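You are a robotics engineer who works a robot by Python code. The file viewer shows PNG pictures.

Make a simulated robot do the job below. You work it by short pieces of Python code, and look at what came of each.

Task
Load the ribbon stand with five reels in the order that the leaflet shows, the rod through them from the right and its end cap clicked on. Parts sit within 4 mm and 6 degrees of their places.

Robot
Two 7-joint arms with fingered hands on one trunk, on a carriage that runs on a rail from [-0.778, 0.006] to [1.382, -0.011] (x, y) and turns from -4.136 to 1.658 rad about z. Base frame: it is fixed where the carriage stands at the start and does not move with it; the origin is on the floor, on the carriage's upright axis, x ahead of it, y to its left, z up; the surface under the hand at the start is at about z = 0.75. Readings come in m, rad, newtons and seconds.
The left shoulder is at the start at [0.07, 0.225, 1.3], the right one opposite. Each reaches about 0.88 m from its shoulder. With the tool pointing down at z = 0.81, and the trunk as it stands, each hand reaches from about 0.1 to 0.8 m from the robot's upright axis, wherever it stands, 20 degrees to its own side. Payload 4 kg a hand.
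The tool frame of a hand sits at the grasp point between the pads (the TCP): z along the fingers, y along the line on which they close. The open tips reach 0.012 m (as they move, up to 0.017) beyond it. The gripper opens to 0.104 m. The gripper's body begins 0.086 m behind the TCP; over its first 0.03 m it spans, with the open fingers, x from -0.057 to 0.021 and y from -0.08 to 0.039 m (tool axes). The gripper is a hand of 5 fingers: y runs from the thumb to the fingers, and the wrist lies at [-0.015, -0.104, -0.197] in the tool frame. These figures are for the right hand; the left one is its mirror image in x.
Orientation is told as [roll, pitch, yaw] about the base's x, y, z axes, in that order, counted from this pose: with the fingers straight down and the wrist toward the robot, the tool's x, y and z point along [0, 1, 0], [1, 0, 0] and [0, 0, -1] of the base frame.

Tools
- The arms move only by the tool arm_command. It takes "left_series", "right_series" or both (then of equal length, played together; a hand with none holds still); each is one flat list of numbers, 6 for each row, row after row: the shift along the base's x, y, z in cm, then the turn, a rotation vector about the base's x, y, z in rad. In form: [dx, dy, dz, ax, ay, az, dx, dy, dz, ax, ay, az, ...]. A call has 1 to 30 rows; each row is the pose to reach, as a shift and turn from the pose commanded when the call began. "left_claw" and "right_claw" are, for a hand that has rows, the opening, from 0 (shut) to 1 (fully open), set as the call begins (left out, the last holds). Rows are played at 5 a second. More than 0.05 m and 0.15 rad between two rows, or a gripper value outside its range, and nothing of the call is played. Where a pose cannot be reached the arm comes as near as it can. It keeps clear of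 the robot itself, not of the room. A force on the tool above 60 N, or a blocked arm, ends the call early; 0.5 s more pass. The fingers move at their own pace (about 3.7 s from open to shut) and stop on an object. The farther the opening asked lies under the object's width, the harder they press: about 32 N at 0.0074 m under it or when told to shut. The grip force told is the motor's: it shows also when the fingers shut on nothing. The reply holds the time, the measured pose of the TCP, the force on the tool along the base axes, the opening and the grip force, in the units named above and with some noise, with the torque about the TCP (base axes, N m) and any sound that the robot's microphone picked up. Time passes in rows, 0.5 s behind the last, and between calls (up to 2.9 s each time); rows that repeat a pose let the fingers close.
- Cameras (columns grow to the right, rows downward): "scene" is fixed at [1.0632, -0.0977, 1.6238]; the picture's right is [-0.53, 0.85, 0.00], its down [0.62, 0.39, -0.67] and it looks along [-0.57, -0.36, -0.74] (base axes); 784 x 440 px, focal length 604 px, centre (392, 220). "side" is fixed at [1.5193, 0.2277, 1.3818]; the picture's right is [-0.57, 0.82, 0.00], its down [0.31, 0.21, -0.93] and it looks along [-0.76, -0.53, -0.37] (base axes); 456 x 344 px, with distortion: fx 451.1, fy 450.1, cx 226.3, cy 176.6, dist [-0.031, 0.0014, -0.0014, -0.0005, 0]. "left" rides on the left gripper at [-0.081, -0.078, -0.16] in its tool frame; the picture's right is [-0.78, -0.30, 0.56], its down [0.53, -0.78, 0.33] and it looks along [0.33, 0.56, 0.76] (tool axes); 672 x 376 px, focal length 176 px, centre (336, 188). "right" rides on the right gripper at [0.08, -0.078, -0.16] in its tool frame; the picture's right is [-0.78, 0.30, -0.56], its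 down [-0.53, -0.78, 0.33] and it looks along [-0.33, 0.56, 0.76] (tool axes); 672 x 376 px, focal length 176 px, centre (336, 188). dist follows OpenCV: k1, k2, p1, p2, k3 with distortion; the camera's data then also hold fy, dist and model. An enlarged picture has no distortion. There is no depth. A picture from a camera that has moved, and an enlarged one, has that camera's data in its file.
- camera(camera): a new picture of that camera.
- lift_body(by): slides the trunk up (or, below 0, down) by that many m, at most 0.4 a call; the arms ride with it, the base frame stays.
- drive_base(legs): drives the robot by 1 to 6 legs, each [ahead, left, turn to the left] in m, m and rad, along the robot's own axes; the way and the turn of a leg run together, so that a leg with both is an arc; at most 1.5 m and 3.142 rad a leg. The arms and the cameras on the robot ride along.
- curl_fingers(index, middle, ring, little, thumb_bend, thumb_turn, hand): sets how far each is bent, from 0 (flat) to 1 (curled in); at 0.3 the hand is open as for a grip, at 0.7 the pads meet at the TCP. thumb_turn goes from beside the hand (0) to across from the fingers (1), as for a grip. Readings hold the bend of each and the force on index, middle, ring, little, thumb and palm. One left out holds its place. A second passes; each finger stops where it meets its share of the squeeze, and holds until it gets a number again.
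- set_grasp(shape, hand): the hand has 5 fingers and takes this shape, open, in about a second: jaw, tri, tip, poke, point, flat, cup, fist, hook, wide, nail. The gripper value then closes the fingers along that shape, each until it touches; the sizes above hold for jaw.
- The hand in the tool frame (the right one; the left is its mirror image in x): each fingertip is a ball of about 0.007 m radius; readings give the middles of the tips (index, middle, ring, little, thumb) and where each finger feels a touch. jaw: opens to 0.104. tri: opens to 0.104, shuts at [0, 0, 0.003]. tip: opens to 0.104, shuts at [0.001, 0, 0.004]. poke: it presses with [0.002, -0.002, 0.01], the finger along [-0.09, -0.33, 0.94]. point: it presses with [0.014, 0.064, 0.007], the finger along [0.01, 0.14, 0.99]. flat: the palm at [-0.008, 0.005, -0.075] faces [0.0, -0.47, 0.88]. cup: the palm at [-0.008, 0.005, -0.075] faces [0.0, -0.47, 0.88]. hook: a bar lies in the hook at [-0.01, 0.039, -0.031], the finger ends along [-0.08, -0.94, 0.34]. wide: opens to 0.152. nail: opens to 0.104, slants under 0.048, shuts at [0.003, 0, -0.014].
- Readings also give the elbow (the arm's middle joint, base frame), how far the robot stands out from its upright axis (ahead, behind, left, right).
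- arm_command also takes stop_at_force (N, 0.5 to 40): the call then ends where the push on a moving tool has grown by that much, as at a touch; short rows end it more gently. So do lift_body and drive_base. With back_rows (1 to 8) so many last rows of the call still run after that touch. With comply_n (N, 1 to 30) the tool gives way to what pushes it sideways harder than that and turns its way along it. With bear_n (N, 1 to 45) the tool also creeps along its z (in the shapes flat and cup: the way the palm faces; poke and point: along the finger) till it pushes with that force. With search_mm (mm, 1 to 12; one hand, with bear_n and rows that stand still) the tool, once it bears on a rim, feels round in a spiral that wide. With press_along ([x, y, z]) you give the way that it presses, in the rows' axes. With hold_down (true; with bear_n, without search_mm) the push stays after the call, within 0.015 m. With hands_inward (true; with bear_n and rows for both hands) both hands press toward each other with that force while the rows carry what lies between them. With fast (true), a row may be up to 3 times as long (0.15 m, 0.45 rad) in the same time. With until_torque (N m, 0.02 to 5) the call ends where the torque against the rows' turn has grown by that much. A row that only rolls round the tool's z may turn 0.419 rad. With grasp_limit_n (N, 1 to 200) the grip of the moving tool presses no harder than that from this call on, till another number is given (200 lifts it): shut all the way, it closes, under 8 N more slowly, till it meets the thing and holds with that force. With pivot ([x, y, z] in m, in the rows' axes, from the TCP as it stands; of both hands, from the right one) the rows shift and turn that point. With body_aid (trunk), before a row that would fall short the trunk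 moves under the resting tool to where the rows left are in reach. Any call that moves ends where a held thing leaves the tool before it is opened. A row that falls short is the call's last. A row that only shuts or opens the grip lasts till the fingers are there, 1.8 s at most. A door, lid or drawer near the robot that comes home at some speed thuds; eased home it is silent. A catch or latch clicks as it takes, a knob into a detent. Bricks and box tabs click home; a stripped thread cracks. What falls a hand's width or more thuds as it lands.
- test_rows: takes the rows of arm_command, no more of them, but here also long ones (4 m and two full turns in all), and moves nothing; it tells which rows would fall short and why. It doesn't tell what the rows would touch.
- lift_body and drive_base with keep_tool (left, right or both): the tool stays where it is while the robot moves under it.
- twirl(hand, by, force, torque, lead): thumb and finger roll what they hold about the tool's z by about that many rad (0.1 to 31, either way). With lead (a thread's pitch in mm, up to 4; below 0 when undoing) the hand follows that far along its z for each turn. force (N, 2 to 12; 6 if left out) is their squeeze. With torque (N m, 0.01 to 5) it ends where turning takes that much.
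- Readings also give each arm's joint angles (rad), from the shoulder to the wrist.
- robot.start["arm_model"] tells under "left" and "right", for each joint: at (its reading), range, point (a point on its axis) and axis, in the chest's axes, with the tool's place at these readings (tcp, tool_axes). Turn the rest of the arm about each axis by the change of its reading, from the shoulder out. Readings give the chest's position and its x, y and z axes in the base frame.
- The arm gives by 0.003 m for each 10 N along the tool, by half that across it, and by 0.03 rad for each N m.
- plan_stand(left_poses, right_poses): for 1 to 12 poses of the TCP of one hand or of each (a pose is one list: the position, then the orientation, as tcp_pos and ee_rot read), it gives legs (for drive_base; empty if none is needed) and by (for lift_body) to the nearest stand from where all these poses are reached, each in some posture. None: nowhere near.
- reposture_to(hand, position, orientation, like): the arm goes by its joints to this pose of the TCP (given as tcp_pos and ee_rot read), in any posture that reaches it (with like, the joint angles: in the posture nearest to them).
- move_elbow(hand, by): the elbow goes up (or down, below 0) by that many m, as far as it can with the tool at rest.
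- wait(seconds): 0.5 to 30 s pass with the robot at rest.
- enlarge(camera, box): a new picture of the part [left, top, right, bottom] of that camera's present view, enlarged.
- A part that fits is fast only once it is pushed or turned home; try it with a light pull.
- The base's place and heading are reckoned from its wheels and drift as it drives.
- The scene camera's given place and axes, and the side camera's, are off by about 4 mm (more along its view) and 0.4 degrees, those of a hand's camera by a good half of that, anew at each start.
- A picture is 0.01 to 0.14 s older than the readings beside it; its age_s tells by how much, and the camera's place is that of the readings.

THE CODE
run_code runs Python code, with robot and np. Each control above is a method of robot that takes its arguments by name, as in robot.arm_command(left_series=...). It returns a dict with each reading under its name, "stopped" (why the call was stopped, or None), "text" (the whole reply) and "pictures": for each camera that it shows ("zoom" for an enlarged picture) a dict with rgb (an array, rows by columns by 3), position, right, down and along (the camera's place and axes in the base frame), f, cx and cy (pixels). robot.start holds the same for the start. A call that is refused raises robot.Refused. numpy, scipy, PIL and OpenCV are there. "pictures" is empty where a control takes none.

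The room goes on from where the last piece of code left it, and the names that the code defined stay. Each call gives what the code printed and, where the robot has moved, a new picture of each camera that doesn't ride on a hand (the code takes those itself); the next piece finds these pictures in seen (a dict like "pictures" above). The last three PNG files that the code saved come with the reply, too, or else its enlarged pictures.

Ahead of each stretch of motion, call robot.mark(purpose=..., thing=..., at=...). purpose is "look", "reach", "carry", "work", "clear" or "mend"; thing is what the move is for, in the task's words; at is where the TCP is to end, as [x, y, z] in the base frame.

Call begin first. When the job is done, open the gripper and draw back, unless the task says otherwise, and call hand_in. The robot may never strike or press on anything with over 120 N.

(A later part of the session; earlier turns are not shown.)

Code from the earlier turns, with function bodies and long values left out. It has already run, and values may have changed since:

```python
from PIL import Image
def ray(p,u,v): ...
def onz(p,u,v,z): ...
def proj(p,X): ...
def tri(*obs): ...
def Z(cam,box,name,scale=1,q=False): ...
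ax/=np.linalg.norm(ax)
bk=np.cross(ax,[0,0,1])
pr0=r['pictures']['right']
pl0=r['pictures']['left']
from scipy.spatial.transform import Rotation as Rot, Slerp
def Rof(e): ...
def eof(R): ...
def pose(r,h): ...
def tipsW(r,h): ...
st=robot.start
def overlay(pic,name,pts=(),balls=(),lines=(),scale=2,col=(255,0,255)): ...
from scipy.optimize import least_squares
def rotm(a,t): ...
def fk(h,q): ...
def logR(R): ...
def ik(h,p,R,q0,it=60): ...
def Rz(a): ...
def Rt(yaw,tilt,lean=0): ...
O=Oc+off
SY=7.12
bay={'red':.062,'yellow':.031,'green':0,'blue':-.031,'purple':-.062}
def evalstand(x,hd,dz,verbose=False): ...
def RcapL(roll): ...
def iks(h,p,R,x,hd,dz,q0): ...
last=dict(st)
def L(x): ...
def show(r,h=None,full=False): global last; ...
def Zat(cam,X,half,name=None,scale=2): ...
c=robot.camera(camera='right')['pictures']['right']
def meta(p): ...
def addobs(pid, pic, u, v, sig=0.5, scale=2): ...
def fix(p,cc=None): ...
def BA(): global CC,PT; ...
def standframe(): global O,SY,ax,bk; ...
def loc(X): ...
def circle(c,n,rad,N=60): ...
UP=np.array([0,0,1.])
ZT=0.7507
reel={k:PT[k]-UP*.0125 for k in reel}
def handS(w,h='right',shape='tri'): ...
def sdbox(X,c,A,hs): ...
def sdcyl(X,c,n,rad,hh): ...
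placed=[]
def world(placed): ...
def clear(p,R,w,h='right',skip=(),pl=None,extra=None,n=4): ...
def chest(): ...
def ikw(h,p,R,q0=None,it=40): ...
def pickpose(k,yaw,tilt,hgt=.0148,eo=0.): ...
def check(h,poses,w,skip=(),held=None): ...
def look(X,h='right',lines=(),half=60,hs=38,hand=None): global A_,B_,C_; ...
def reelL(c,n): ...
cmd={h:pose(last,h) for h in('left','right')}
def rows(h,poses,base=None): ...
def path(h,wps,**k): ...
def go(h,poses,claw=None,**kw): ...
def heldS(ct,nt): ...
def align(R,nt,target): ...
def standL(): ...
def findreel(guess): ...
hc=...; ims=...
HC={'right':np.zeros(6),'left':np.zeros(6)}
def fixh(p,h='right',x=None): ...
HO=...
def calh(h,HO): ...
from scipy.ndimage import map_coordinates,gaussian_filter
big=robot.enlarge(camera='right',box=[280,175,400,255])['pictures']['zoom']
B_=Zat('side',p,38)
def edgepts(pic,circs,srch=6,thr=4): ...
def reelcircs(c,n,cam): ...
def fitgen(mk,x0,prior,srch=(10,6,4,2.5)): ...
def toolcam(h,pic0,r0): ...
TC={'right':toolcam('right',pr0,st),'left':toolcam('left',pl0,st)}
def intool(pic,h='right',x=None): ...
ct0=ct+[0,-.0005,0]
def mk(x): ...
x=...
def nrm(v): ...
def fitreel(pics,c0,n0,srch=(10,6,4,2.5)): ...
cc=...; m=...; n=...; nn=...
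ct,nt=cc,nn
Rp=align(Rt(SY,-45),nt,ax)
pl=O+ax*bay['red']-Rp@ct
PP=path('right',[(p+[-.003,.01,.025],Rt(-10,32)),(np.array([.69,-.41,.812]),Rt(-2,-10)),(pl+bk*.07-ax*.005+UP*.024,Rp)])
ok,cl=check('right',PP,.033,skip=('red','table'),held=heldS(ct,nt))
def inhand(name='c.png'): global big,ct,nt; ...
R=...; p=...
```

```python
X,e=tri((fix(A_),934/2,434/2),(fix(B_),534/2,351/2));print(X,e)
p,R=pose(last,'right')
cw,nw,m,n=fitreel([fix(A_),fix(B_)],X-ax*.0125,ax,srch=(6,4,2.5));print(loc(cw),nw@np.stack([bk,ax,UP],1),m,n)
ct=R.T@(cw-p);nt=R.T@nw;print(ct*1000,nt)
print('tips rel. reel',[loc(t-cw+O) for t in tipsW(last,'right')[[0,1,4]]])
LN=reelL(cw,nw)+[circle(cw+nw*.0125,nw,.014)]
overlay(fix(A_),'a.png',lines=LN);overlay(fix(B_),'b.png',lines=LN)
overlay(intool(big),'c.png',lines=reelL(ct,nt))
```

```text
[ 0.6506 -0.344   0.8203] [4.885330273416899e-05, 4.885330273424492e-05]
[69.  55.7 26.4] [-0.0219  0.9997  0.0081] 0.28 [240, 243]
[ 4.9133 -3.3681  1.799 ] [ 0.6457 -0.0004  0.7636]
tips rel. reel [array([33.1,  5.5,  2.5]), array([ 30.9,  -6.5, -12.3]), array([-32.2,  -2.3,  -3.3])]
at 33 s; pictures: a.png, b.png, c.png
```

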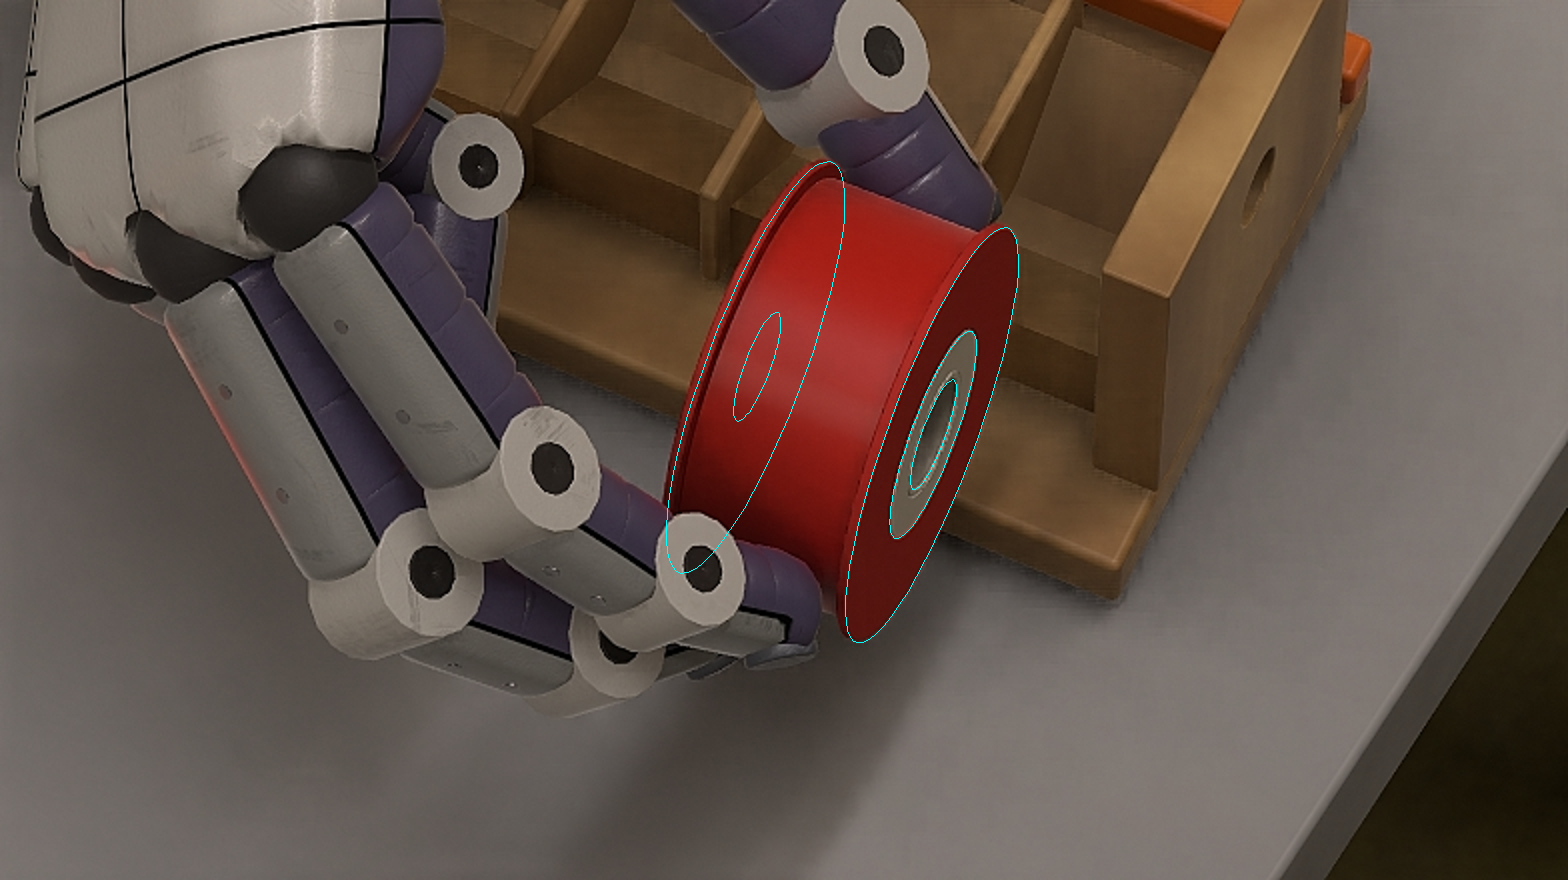

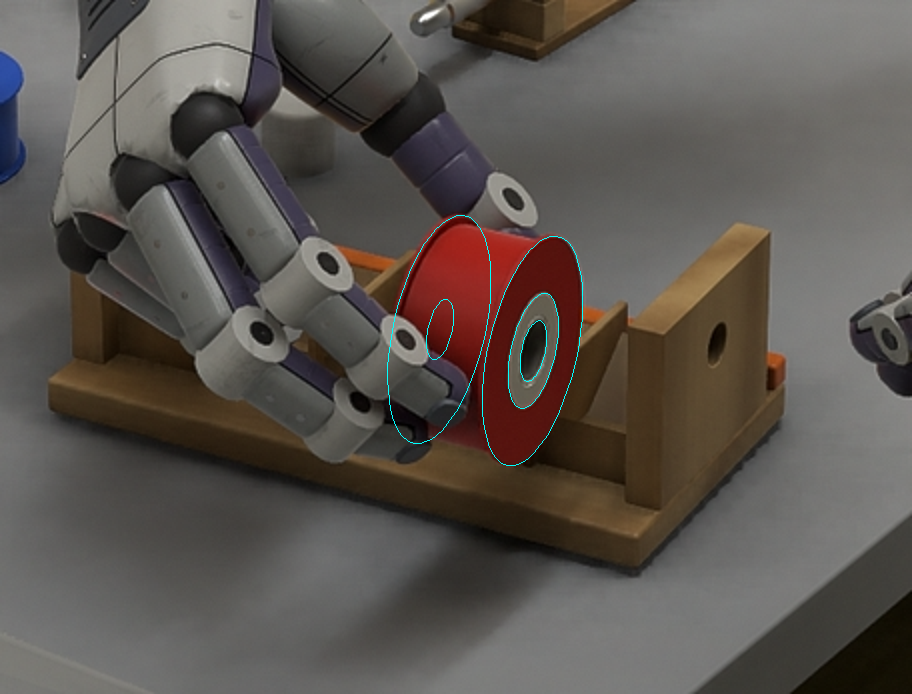

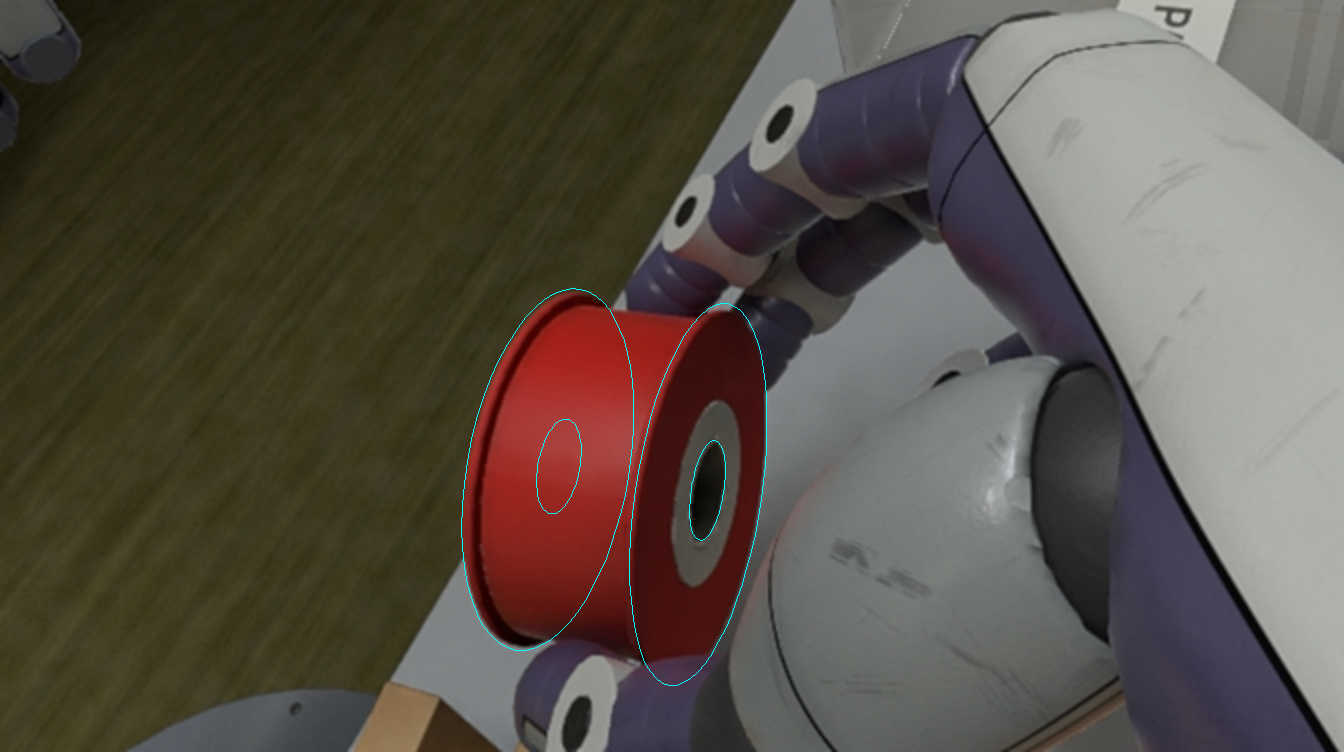

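```python
def measure_reel(name=True,srch=(12,8,4,2.5)):
    global ct,nt,cw,nw,A_,B_
    p,R=pose(last,'right');g=p+R@ct
    A_=Zat('scene',g,66);B_=Zat('side',g,42)
    cw,nw,m,n=fitreel([fix(A_),fix(B_)],g,R@nt,srch=srch);nw=nw*np.sign(nw@ax)
    print('reel at',loc(cw),'axis',nw@np.stack([bk,ax,UP],1),m,n)
    ct=R.T@(cw-p);nt=R.T@nw;print(' in tool',ct*1000,nt,'tips rel. reel',[loc(t-cw+O) for t in tipsW(last,'right')[[0,1,4]]])
    LN=reelL(cw,nw)+standL()
    overlay(fix(A_),'a.png',lines=LN);overlay(fix(B_),'b.png',lines=LN)
Rp=rotm(-ax,np.radians(8))@align(cmd['right'][1],nt,ax);pl=O+ax*bay['red']-Rp@ct
PP=path('right',[(pl+bk*.025-ax*.003+UP*.025,Rp),(pl-ax*.0003+UP*.0205,Rp)],step=.025)
ok,cl=check('right',PP,.033,skip=('red','table'),held=heldS(ct,nt))
print(clear(pl,Rp,.033,skip=('red',)))
if ok and cl>1:
    r=go('right',PP);measure_reel()
```

```text
5 rows; nearest [((1.8, 'wallL', 25), 4), ((2.5, 'wallL', 25), 3), ((4.0, 'wallL', 26), 2), ((6.1, 'wallL', 23), 1)] q [ 0.46  0.34 -0.79  1.12  1.74 -1.4  -0.81]
every row is in reach
[(1.0, 'div3', 13), (1.3, 'div1', 9), (2.9, 'div2', 7), (3.0, 'wallL', 2)]
t 34.7 stopped None ['right_touch: [[0.009, 0.0253, 0.0047], [-0.0086, 0.0235, 0.0025], -, -, [-0.0002, -0.0306, 0.0034]]']
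  right {'tcp_pos': [0.587, -0.3634, 0.812], 'ee_rot': [0.867, -0.139, 0.12], 'force': [0.5, 0.5, -1.2], 'moment': [-0.01, 0.01, -0.04], 'width': 0.048, 'grip_force': 7.7, 'bend': [0.52, 0.54, 1.0, 1.0, 0.52, 1.0], 'finger forces': [4.3, 3.5, 0.0, 0.0, 8.0, 0.0], 'fingertips': [[0.0097, 0.0299, 0.004], [-0.0093, 0.0273, 0.0043], [-0.0255, -0.0042, -0.0664], [-0.0368, -0.0052, -0.071], [0.0002, -0.036, 0.0027]], 'touch': [[0.009, 0.0253, 0.0047], [-0.0086, 0.0235, 0.0025], None, None, [-0.0002, -0.0306, 0.0034]], 'joint angles': [0.419, 0.283, -0.663, 1.121, 1.623, -1.468, -0.796]}
  lag mm [-0.5 -0.6 -0.2] rad [-0.0021  0.0013 -0.0004]
reel at [ 0.6 60.9 19.7] axis [-0.0086  1.     -0.0017] 0.46 [226, 194]
 in tool [ 4.1442 -2.3086  2.1175] [ 0.6467 -0.0093  0.7627] tips rel. reel [array([31.5,  5. ,  7.5]), array([30.9, -7.1, -7.4]), array([-32.9,  -2.1,  -8. ])]
at 35 s; pictures: scene, side, a.png, b.png
```

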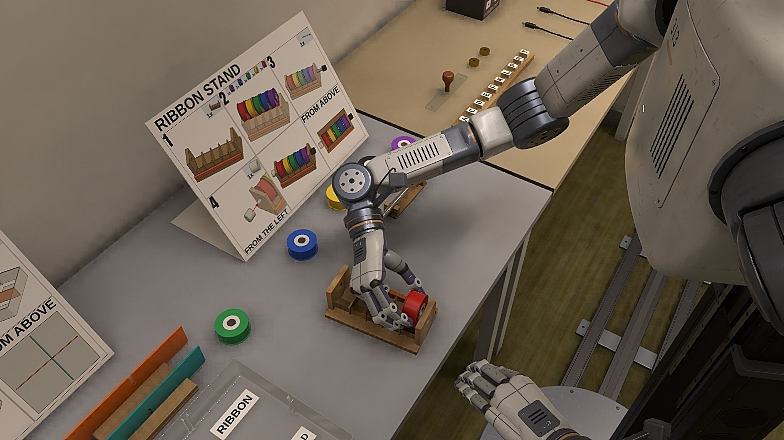

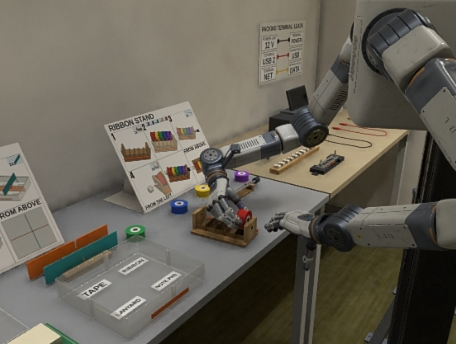

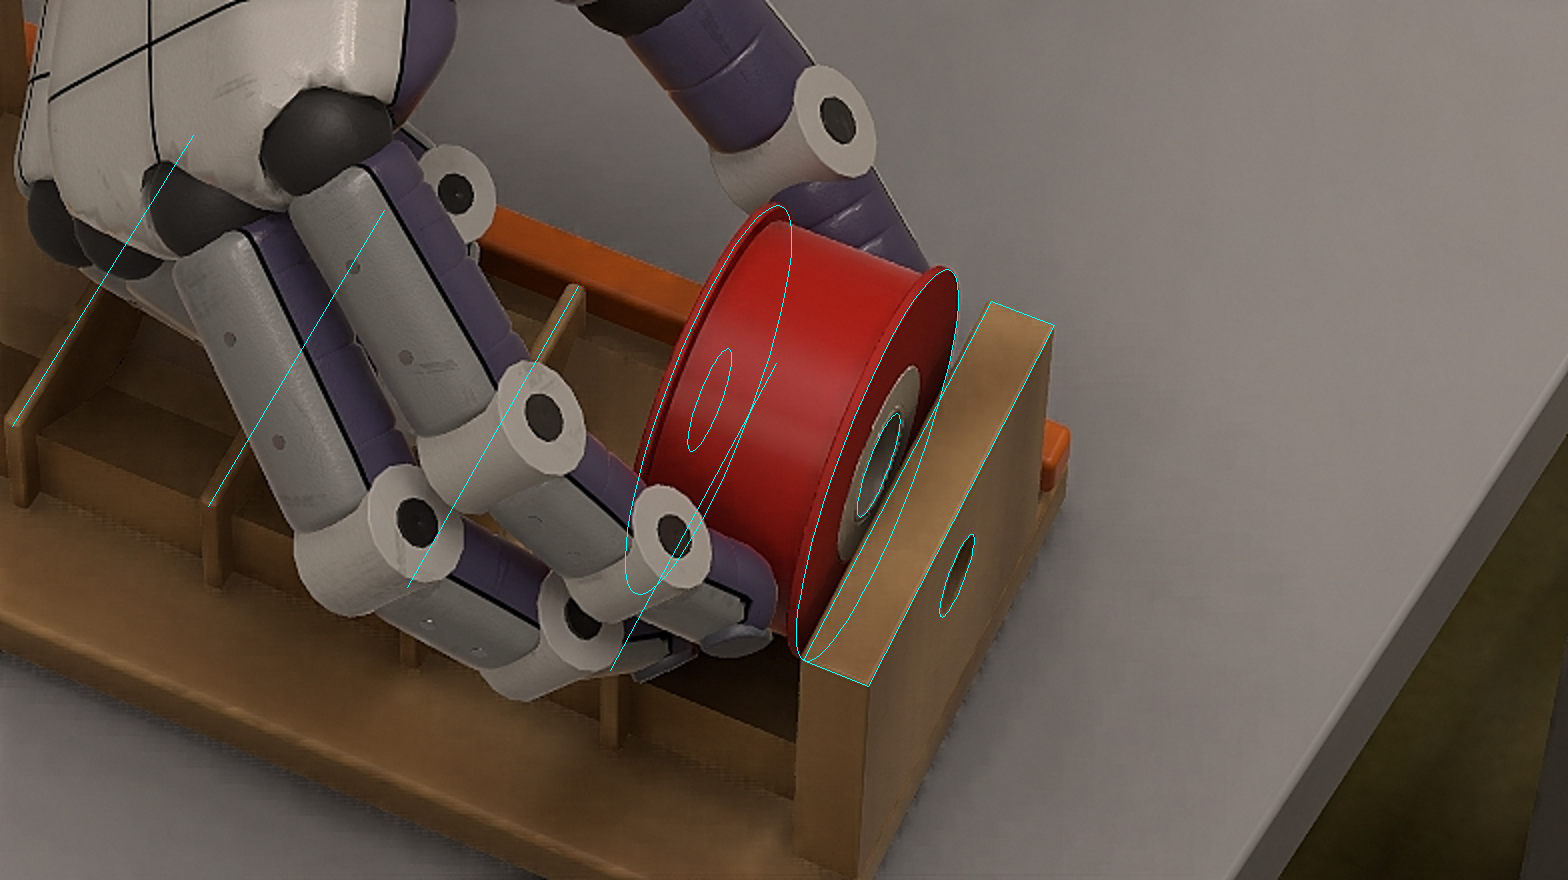

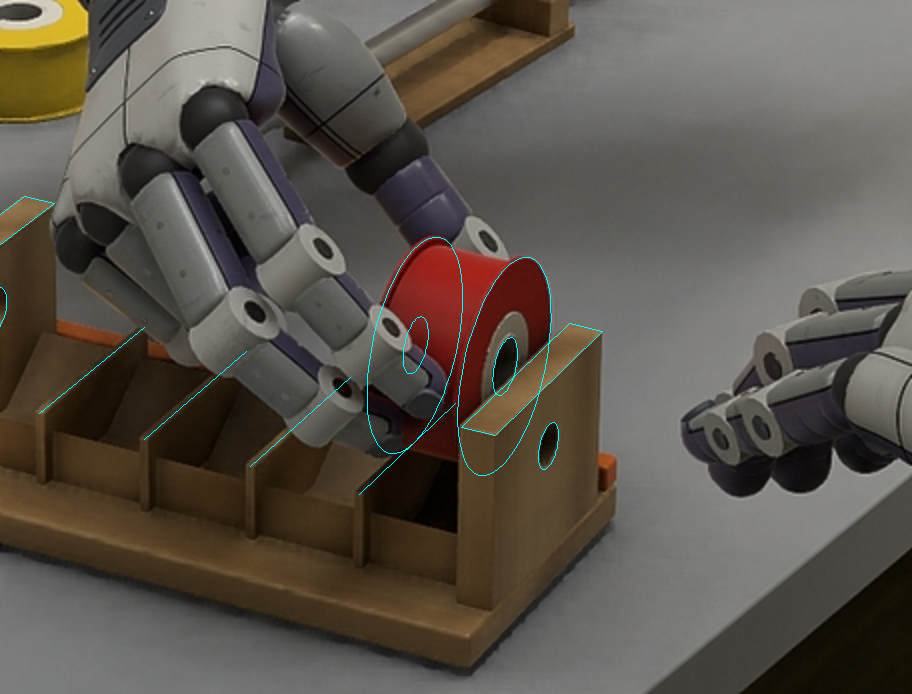

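```python
def lower(k,top=.001,side=0.):
    p0,Rc=cmd['right'];d=O+ax*bay[k]+bk*side+UP*top-cw;dh=d*[1,1,0]
    Q=align(np.eye(3),nw,ax);R1=Q@Rc;p1=p0+Rc@ct-R1@ct+dh
    n=max(2,int(np.ceil(-d[2]/.0045)))
    return go('right',[(p1+UP*d[2]*s,R1) for s in np.r_[.03,np.linspace(0,1,n+1)[1:]]],stop_at_force=3.5)
bay['red']=.0621;bay['purple']=-.0621
r=lower('red');measure_reel(srch=(6,4,2.5))
```

```text
t 36.4 stopped None ['right_touch: [[0.0093, 0.0246, 0.0038], [-0.0077, 0.0231, 0.0033], -, -, [-0.0003, -0.0297, 0.0033]]']
  right {'tcp_pos': [0.5868, -0.3624, 0.7928], 'ee_rot': [0.868, -0.139, 0.112], 'force': [0.4, 0.3, 1.0], 'moment': [0.02, 0.02, 0.01], 'width': 0.048, 'grip_force': 8.0, 'bend': [0.52, 0.54, 1.0, 1.0, 0.52, 1.0], 'finger forces': [4.5, 3.3, 0.0, 0.0, 8.0, 0.0], 'fingertips': [[0.0097, 0.0299, 0.004], [-0.0093, 0.0273, 0.0043], [-0.0255, -0.0042, -0.0664], [-0.0368, -0.0052, -0.071], [0.0002, -0.036, 0.0027]], 'touch': [[0.0093, 0.0246, 0.0038], [-0.0077, 0.0231, 0.0033], None, None, [-0.0003, -0.0297, 0.0033]], 'joint angles': [0.419, 0.26, -0.665, 1.044, 1.616, -1.456, -0.857]}
  lag mm [ 0.  -0.7 -0.7] rad [-0.0028  0.0012  0.0003]
reel at [ 0.8 61.4 -0.5] axis [-0.0138  0.9998 -0.0167] 0.92 [114, 103]
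 in tool [ 2.9909 -2.1592  2.3844] [ 0.6358 -0.0244  0.7714] tips rel. reel [array([31.2,  5.3,  8.5]), array([30.6, -6.7, -6.4]), array([-33.2,  -1.3,  -7. ])]
at 36 s; pictures: scene, side, a.png, b.png
```

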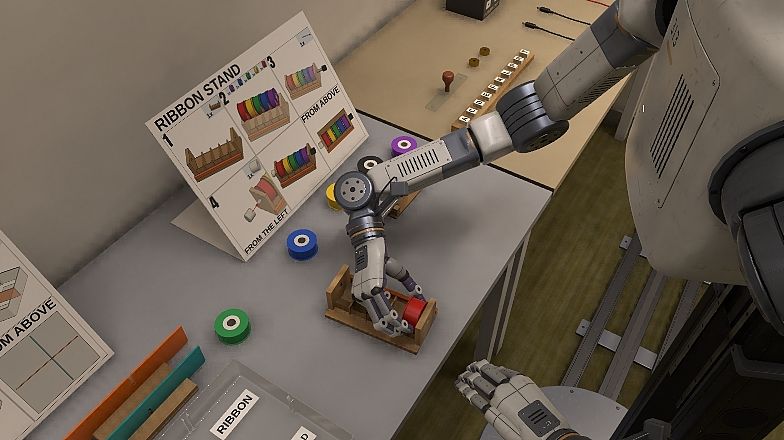

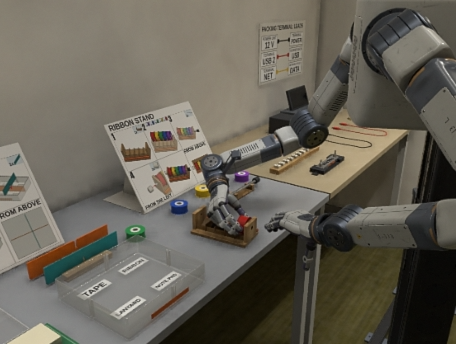

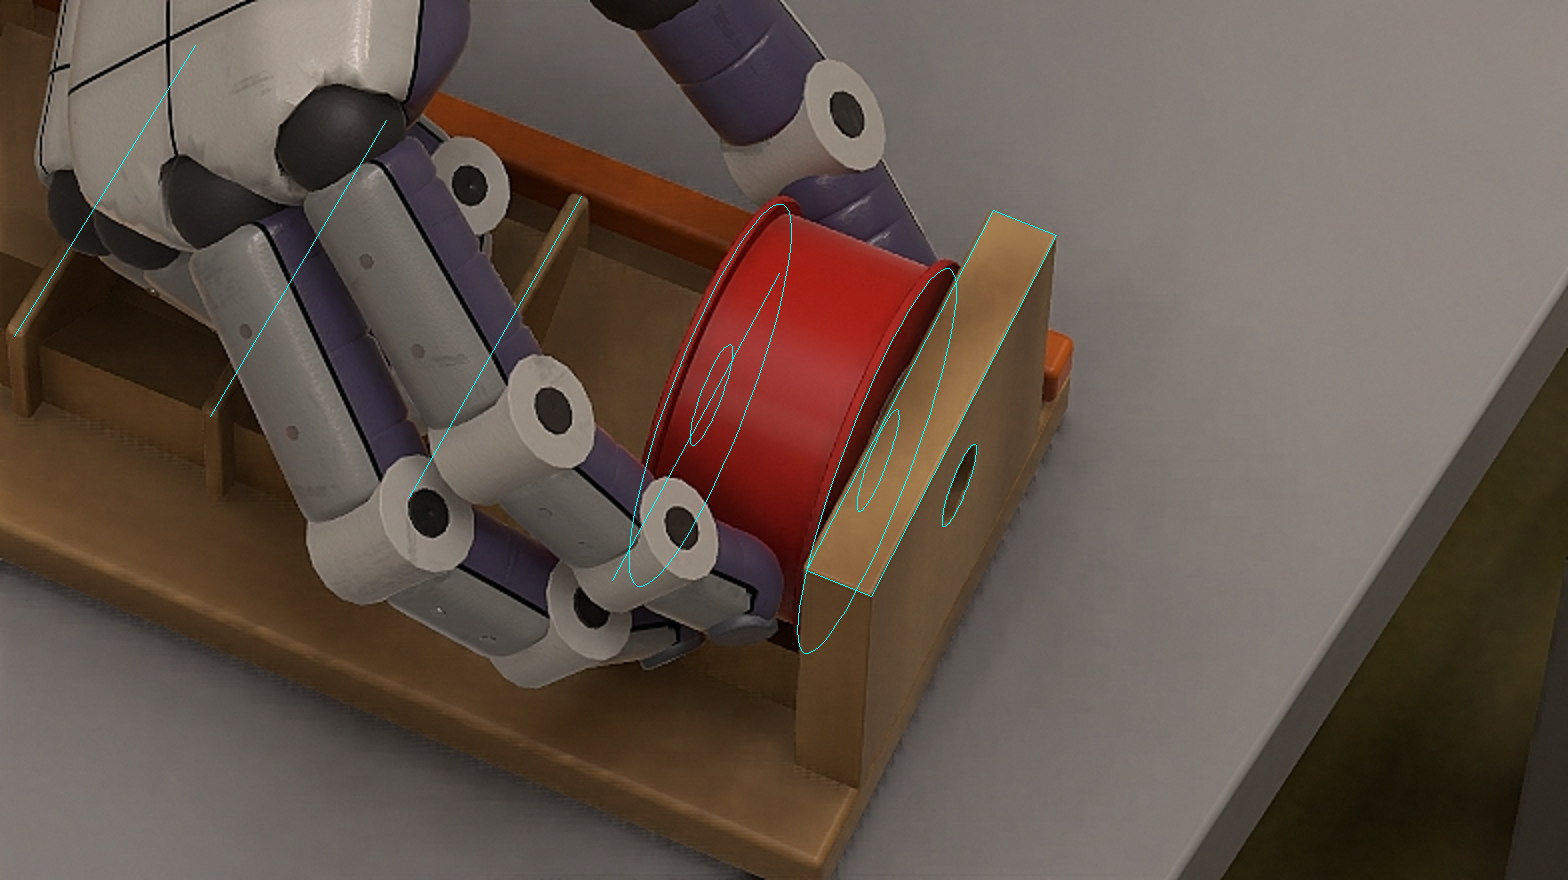

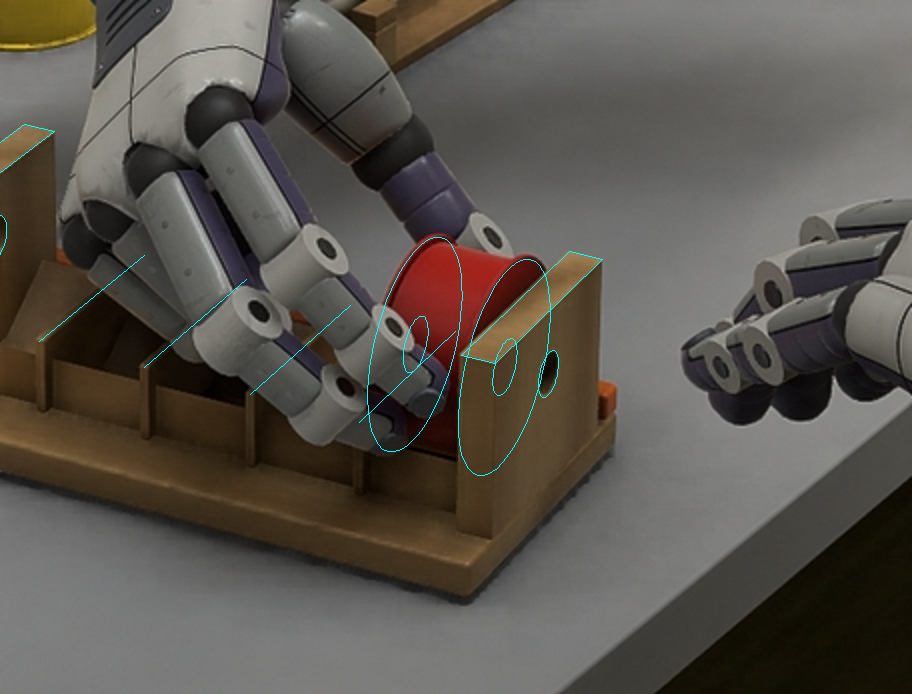

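```python
p,R=pose(last,'right');X=handS(.032);Y=p+X[:,:3]@R.T
sel=[i for i in range(len(X)) if i%6 in(0,5) and i//6<16]
A2=Zat('scene',p-ax*.04+UP*.02,75);overlay(fix(A2),'a.png',balls=[(Y[i],X[i,3]) for i in sel])
B2=Zat('side',p-ax*.04+UP*.02,38);overlay(fix(B2),'b.png',balls=[(Y[i],X[i,3]) for i in sel])
for tl in(42,45,48,-42,-45,-48):
  pk,Rk=pickpose('yellow',0,tl,hgt=.0145,eo=-.0025);c_=Rk.T@(reel['yellow']-pk);n_=Rk.T@UP
  for beta in(0,8):
    Rp=rotm(-ax,np.radians(beta))@align(Rt(SY,-np.sign(tl)*45),n_,ax);pl=O+ax*bay['yellow']-Rp@c_
    print(tl,beta,clear(pl,Rp,.033,skip=('yellow',),pl=['red']))
```

```text
42 0 [(-3.4, 'wallR', 15), (1.7, 'div0', 9), (2.2, 'div2', 5), (2.6, 'div1', 6)]
42 8 [(-1.8, 'wallR', 9), (2.7, 'div2', 13), (4.2, 'div0', 9), (6.3, 'div1', 7)]
45 0 [(0.4, 'wallR', 9), (1.9, 'div2', 5), (4.8, 'div0', 9), (5.1, 'div1', 6)]
45 8 [(2.6, 'wallR', 9), (3.0, 'div2', 13), (7.4, 'div0', 9), (8.5, 'red', 2)]
48 0 [(1.6, 'div2', 5), (5.1, 'wallR', 9), (7.5, 'div1', 6), (8.1, 'div0', 9)]
48 8 [(3.3, 'div2', 5), (7.5, 'wallR', 9), (8.4, 'red', 2), (8.7, 'div3', 13)]
-42 0 [(-3.1, 'wallL', 0), (-2.0, 'red', 12), (1.5, 'div3', 2), (9.7, 'div2', 13)]
-42 8 [(-2.0, 'red', 12), (-1.5, 'wallL', 11), (3.4, 'div3', 13), (8.2, 'div2', 13)]
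-45 0 [(-1.5, 'red', 12), (-0.7, 'wallL', 0), (1.7, 'div3', 2), (9.7, 'div2', 13)]
-45 8 [(-1.5, 'red', 12), (0.8, 'wallL', 11), (3.8, 'div3', 13), (8.2, 'div2', 13)]
-48 0 [(-0.9, 'red', 12), (1.7, 'wallL', 0), (1.9, 'div3', 2), (9.2, 'div2', 5)]
-48 8 [(-0.9, 'red', 12), (3.3, 'wallL', 11), (4.2, 'div3', 13), (8.2, 'div2', 13)]
at 36 s; pictures: a.png, b.png
```

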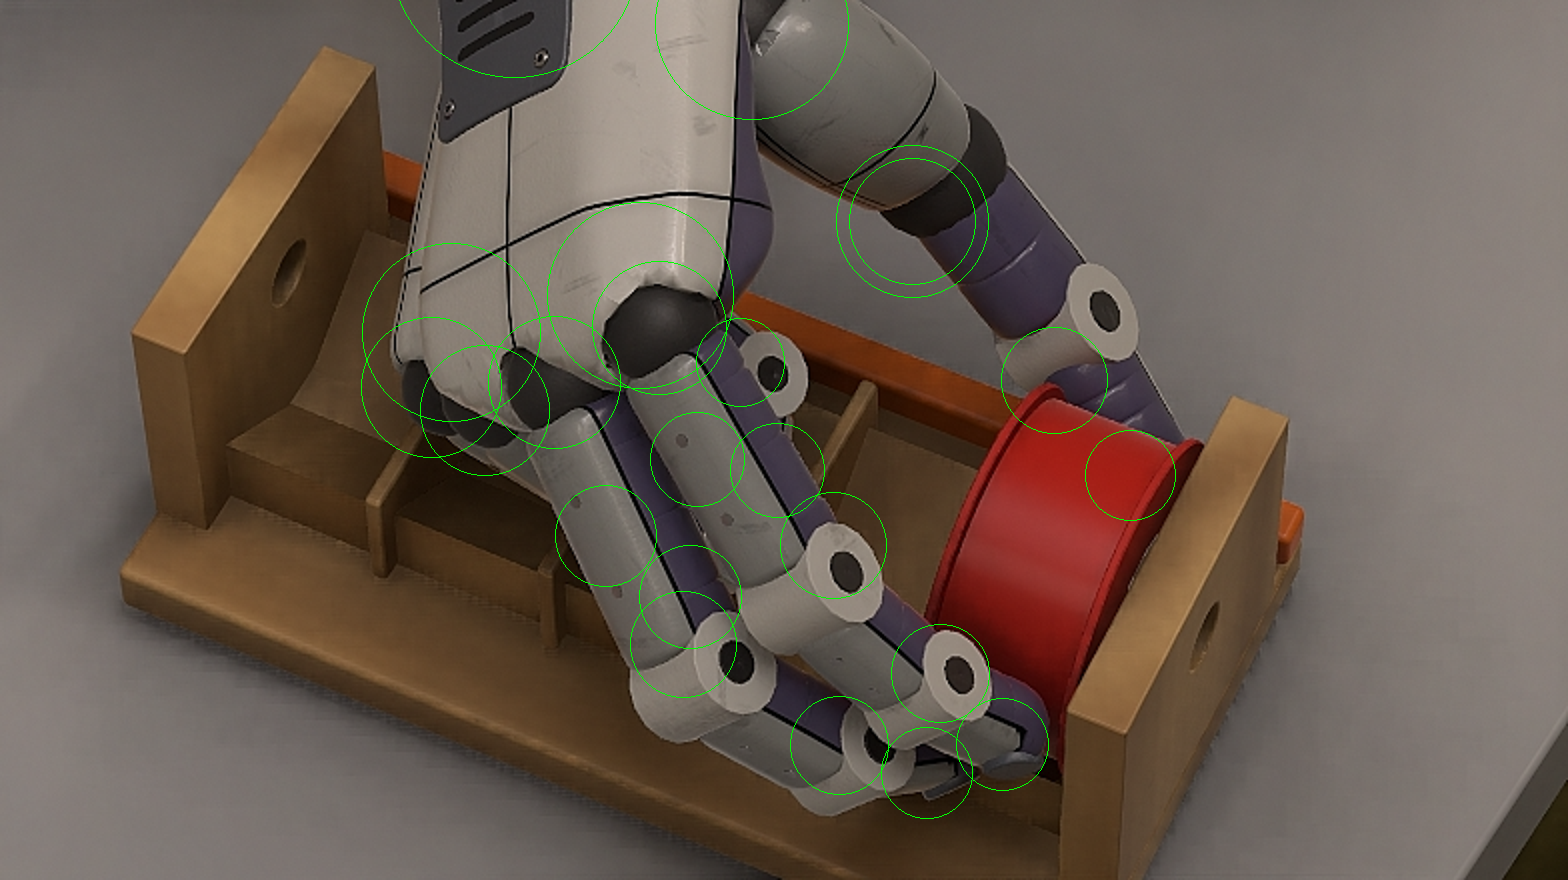

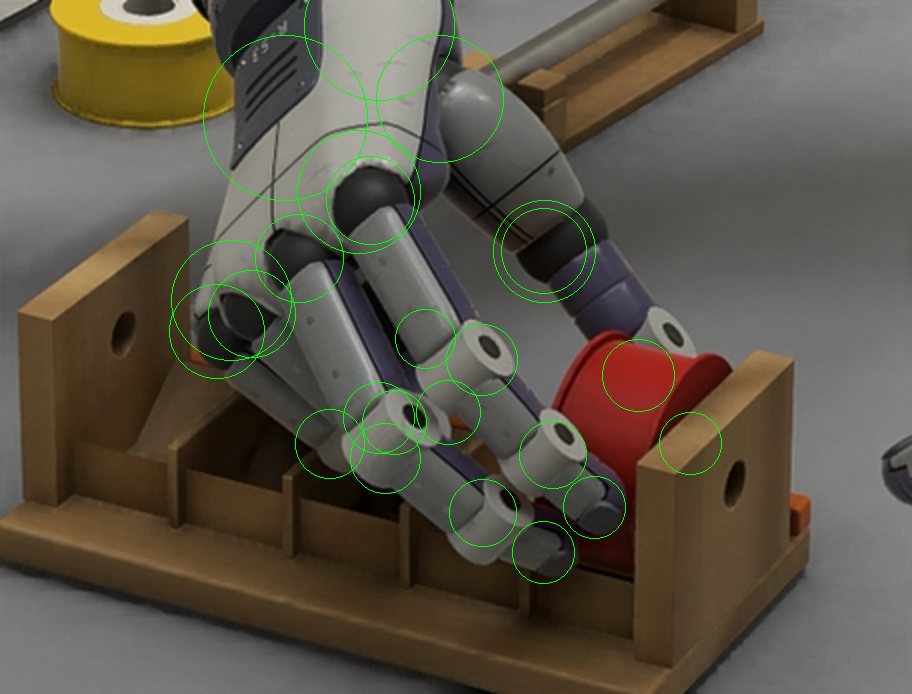

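```python
def release(k,claw=.72):
    p,R=cmd['right'];robot.mark(purpose='clear',thing=k+' reel',at=L(p+UP*.04))
    r=go('right',[(p+UP*z,R) for z in(0,0,.0005,.002,.012,.035)],claw=claw);placed.append(k);return r
def grip(k,f=8):
    global ct,nt
    print('tips',np.round((tipsW(last,'right')[[0,1,4]]-np.r_[reel[k][:2],ZT])*1000,1).tolist())
    r=go('right',[cmd['right']],claw=0,grasp_limit_n=f)
    p,R=pose(last,'right');ct=R.T@(reel[k]-p)+[0,-.0005,0];nt=R.T@UP;print(ct,nt);return r
r=release('red')
pk,Rk=pickpose('yellow',0,46.5,hgt=.0139,eo=-.0028)
p=cmd['right'][0]
PP=path('right',[(p+[-.03,-.04,.04],Rt(5,-35)),(pk+[.025,.03,.085],Rt(0,35)),(pk+[0,0,.035],Rk)])
PP=PP[:-1]+path('right',[(pk,Rk)],N=4,start=PP[-2])
ok,cl=check('right',PP,.045,skip=('yellow','table'))
if ok and cl>8:
    robot.mark(purpose='reach',thing='yellow reel',at=L(pk))
    r=go('right',PP)
    if not r['stopped']:
        grip('yellow');look(pk,half=66,lines=reelL(reel['yellow'],UP));big=hc();overlay(intool(big),'c.png',lines=reelL(ct,nt))
```

```text
t 39.0 stopped None []
  right {'tcp_pos': [0.5868, -0.3613, 0.8275], 'ee_rot': [0.866, -0.137, 0.112], 'force': [0.1, -0.2, -0.2], 'moment': [0.05, 0.03, 0.01], 'width': 0.0752, 'grip_force': 0.0, 'bend': [0.41, 0.41, 0.95, 0.96, 0.41, 0.99], 'finger forces': [0.0, 0.0, 0.0, 0.1, 0.0, 0.1], 'fingertips': [[0.0091, 0.0452, 0.0035], [-0.0092, 0.0438, 0.0041], [-0.0254, -0.0069, -0.0557], [-0.0373, -0.009, -0.0624], [-0.0002, -0.0463, 0.0031]], 'joint angles': [0.401, 0.305, -0.649, 1.196, 1.621, -1.47, -0.742]}
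  lag mm [ 0.   0.4 -1. ] rad [-0.005   0.003   0.0001]
18 rows; nearest [((20.5, 'black', 13), 17), ((21.2, 'black', 13), 16), ((22.8, 'red', 5), 0), ((24.1, 'black', 13), 15)] q [ 0.18  0.78 -0.73  1.45  0.5  -0.17 -0.75]
every row is in reach
t 43.0 stopped None []
  right {'tcp_pos': [0.4037, -0.641, 0.7661], 'ee_rot': [-0.813, -0.005, 0.003], 'force': [-0.3, 0.1, 1.4], 'moment': [0.02, -0.01, 0.0], 'width': 0.0753, 'grip_force': 0.0, 'bend': [0.41, 0.41, 0.95, 0.96, 0.41, 0.99], 'finger forces': [0.2, 0.0, 0.1, 0.1, 0.1, 0.1], 'fingertips': [[0.0091, 0.0452, 0.0035], [-0.0092, 0.0438, 0.0041], [-0.0254, -0.0069, -0.0557], [-0.0373, -0.009, -0.0624], [-0.0002, -0.0463, 0.0031]], 'joint angles': [0.133, 0.738, -0.627, 1.45, 0.724, -0.202, -1.047]}
  lag mm [-0.3 -1.  -1.3] rad [-0.0014 -0.005   0.003 ]
tips [[46.9, 2.4, 6.6], [45.5, -10.6, 19.5], [-44.6, -4.0, 13.2]]
t 44.7 stopped None ['right_touch: [[0.0088, 0.0277, 0.0053], [-0.0069, 0.0261, 0.0025], -, -, [0.0016, -0.0279, 0.0021]]']
  right {'tcp_pos': [0.4035, -0.6408, 0.7664], 'ee_rot': [-0.81, -0.001, 0.003], 'force': [0.4, -0.1, 0.5], 'mean force': [0.14, 0.2, 0.63], 'moment': [-0.01, -0.05, -0.02], 'width': 0.0495, 'grip_force': 8.3, 'bend': [0.5, 0.52, 0.98, 0.99, 0.51, 1.0], 'finger forces': [4.4, 4.0, 0.0, 0.0, 7.5, 0.0], 'fingertips': [[0.0089, 0.0317, 0.0045], [-0.0099, 0.031, 0.004], [-0.0249, -0.0072, -0.0589], [-0.0361, -0.0078, -0.065], [-0.0008, -0.0338, 0.0027]], 'touch': [[0.0088, 0.0277, 0.0053], [-0.0069, 0.0261, 0.0025], None, None, [0.0016, -0.0279, 0.0021]], 'joint angles': [0.133, 0.74, -0.627, 1.452, 0.726, -0.204, -1.045]}
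  lag mm [-0.5 -0.8 -1. ] rad [ 0.0016 -0.001   0.003 ]
[ 0.0032 -0.002   0.0013] [-0.7243  0.001  -0.6895]
at 45 s; pictures: scene, side, a.png, b.png, c.png
```

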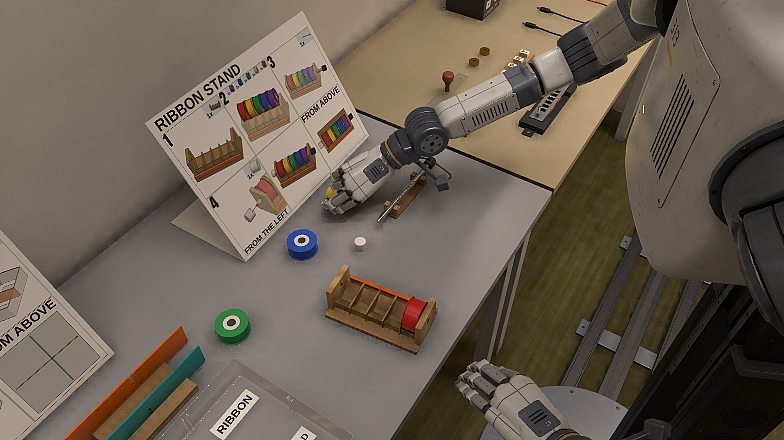

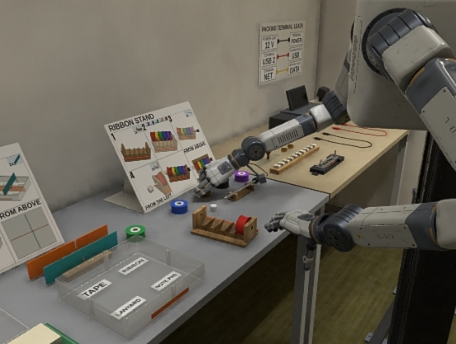

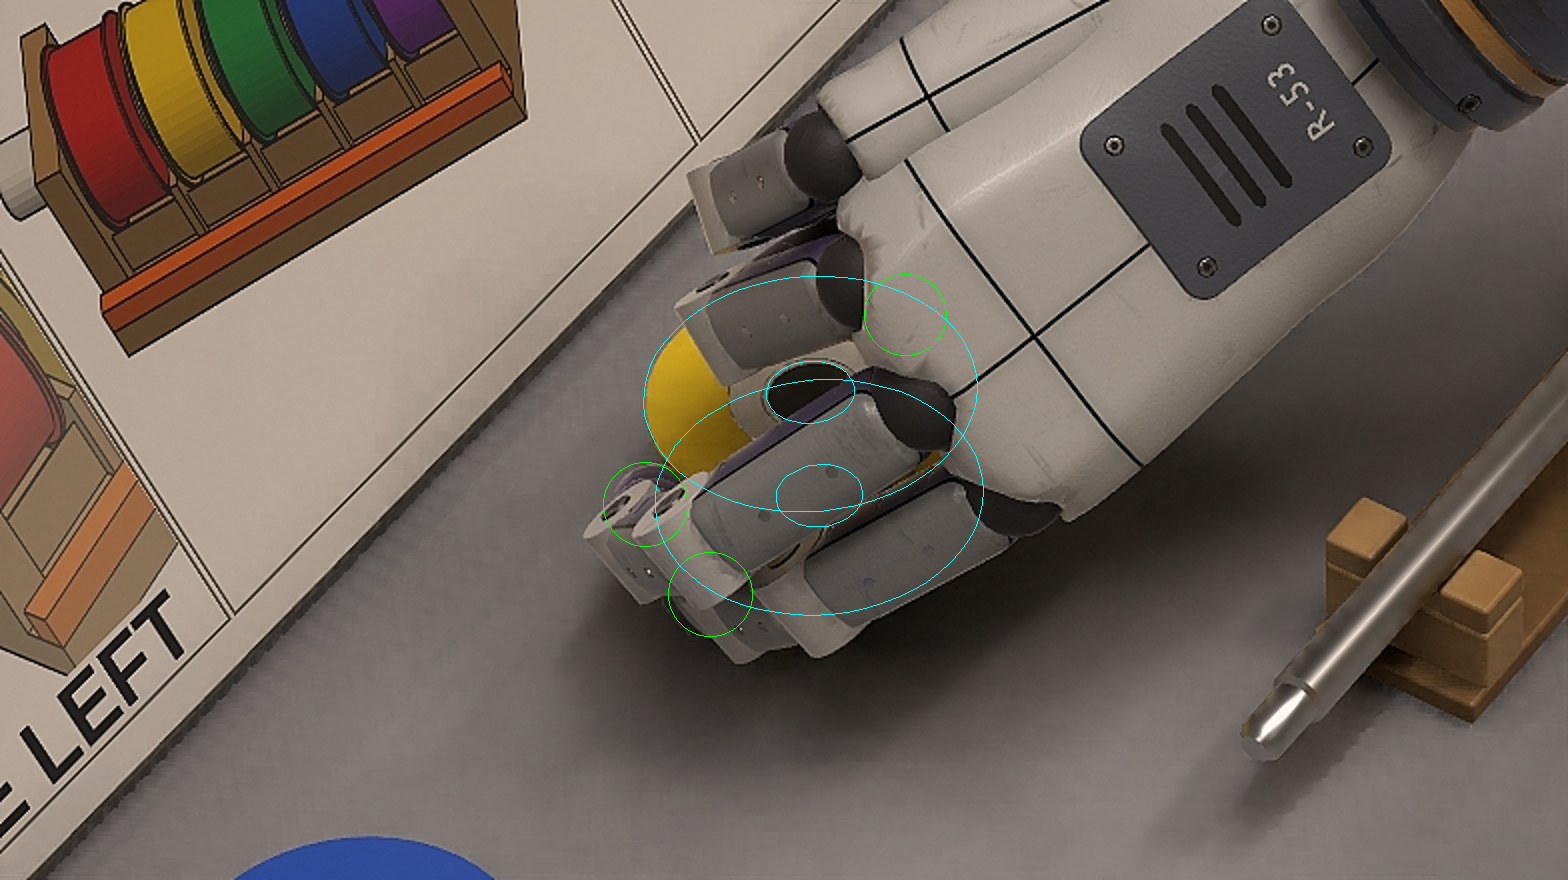

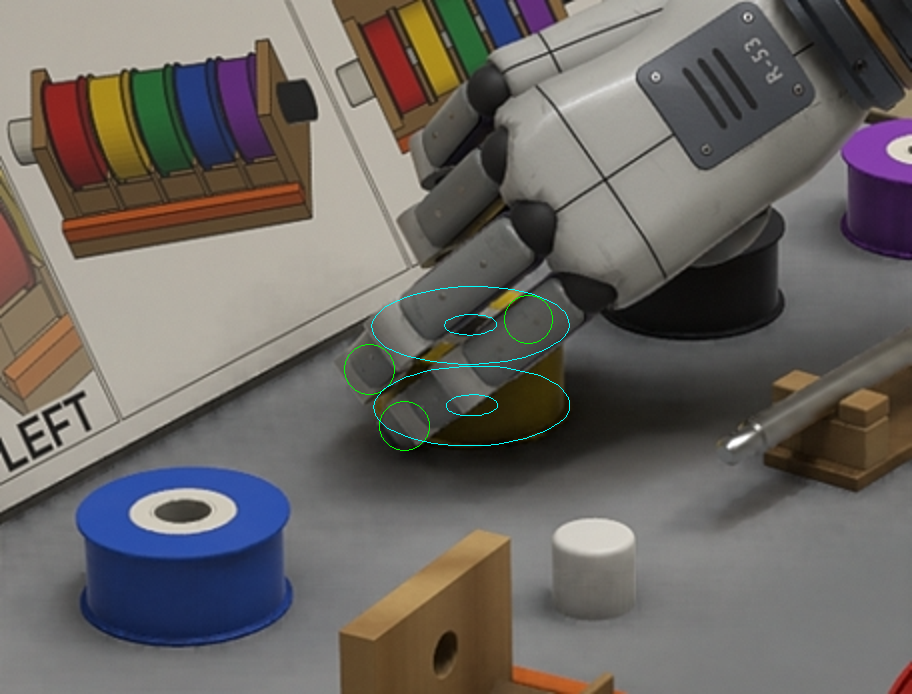

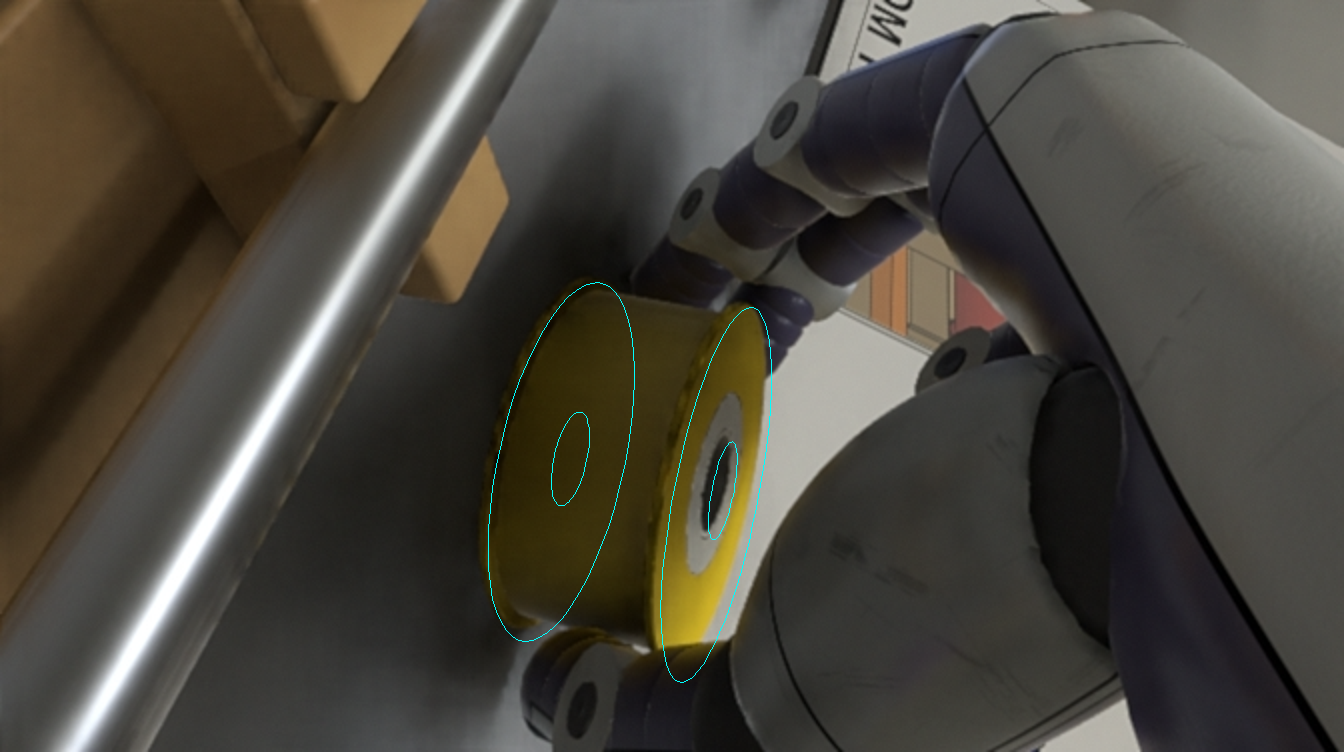

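```python
nt=rotm([0,1,0],np.radians(-1.2))@nt;print(nt)
Rp=rotm(-ax,np.radians(7))@align(Rt(SY,-45),nt,ax);pl=O+ax*bay['yellow']-Rp@ct
p=cmd['right'][0]
PP=path('right',[(p+[.001,.003,.018],Rt(0,44)),(p+[.015,.04,.05],Rt(1,25)),(pl+[-.07,-.05,.04],Rt(5,-25,3)),(pl+UP*.0225-ax*.001,Rp)],step=.032)
ok,cl=check('right',PP,.033,skip=('yellow','table'),held=heldS(ct,nt))
if ok and cl>2:
    robot.mark(purpose='carry',thing='yellow reel',at=L(pl))
    r=go('right',PP);measure_reel()
```

```text
[-0.7097  0.001  -0.7045]
15 rows; nearest [((4.9, 'div2', 25), 14), ((7.4, 'div2', 25), 13), ((15.0, 'div2', 22), 12), ((22.1, 'div2', 22), 11)] q [ 0.54  0.37 -0.87  1.12  1.76 -1.34 -0.82]
every row is in reach
t 48.1 stopped None ['right_touch: [[0.009, 0.0262, 0.0039], [-0.0083, 0.0249, 0.0029], -, -, [0.0014, -0.0289, 0.0021]]']
  right {'tcp_pos': [0.5894, -0.3904, 0.8163], 'ee_rot': [0.779, -0.122, 0.122], 'force': [-0.3, 0.3, -0.4], 'moment': [-0.02, 0.01, -0.03], 'width': 0.0488, 'grip_force': 8.6, 'bend': [0.51, 0.52, 1.0, 1.0, 0.5, 1.0], 'finger forces': [4.0, 3.6, 0.0, 0.0, 7.7, 0.0], 'fingertips': [[0.0089, 0.0317, 0.0045], [-0.0084, 0.0305, 0.0049], [-0.0249, -0.0043, -0.0665], [-0.0375, -0.0062, -0.0713], [-0.0008, -0.0338, 0.0027]], 'touch': [[0.009, 0.0262, 0.0039], [-0.0083, 0.0249, 0.0029], None, None, [0.0014, -0.0289, 0.0021]], 'joint angles': [0.508, 0.347, -0.791, 1.126, 1.693, -1.377, -0.81]}
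  lag mm [-0.2  2.6  1.1] rad [-0.0028 -0.0002  0.0021]
reel at [ 0.2 32.7 24.5] axis [-0.0077  0.9999 -0.0097] 0.55 [235, 206]
 in tool [ 3.8293 -1.8064  0.7047] [ 0.7053 -0.0074  0.7088] tips rel. reel [array([33.1,  6.3,  4.9]), array([33.5, -5.7, -7.6]), array([-31.2,  -1.9,  -8.5])]
at 48 s; pictures: scene, side, a.png, b.png
```

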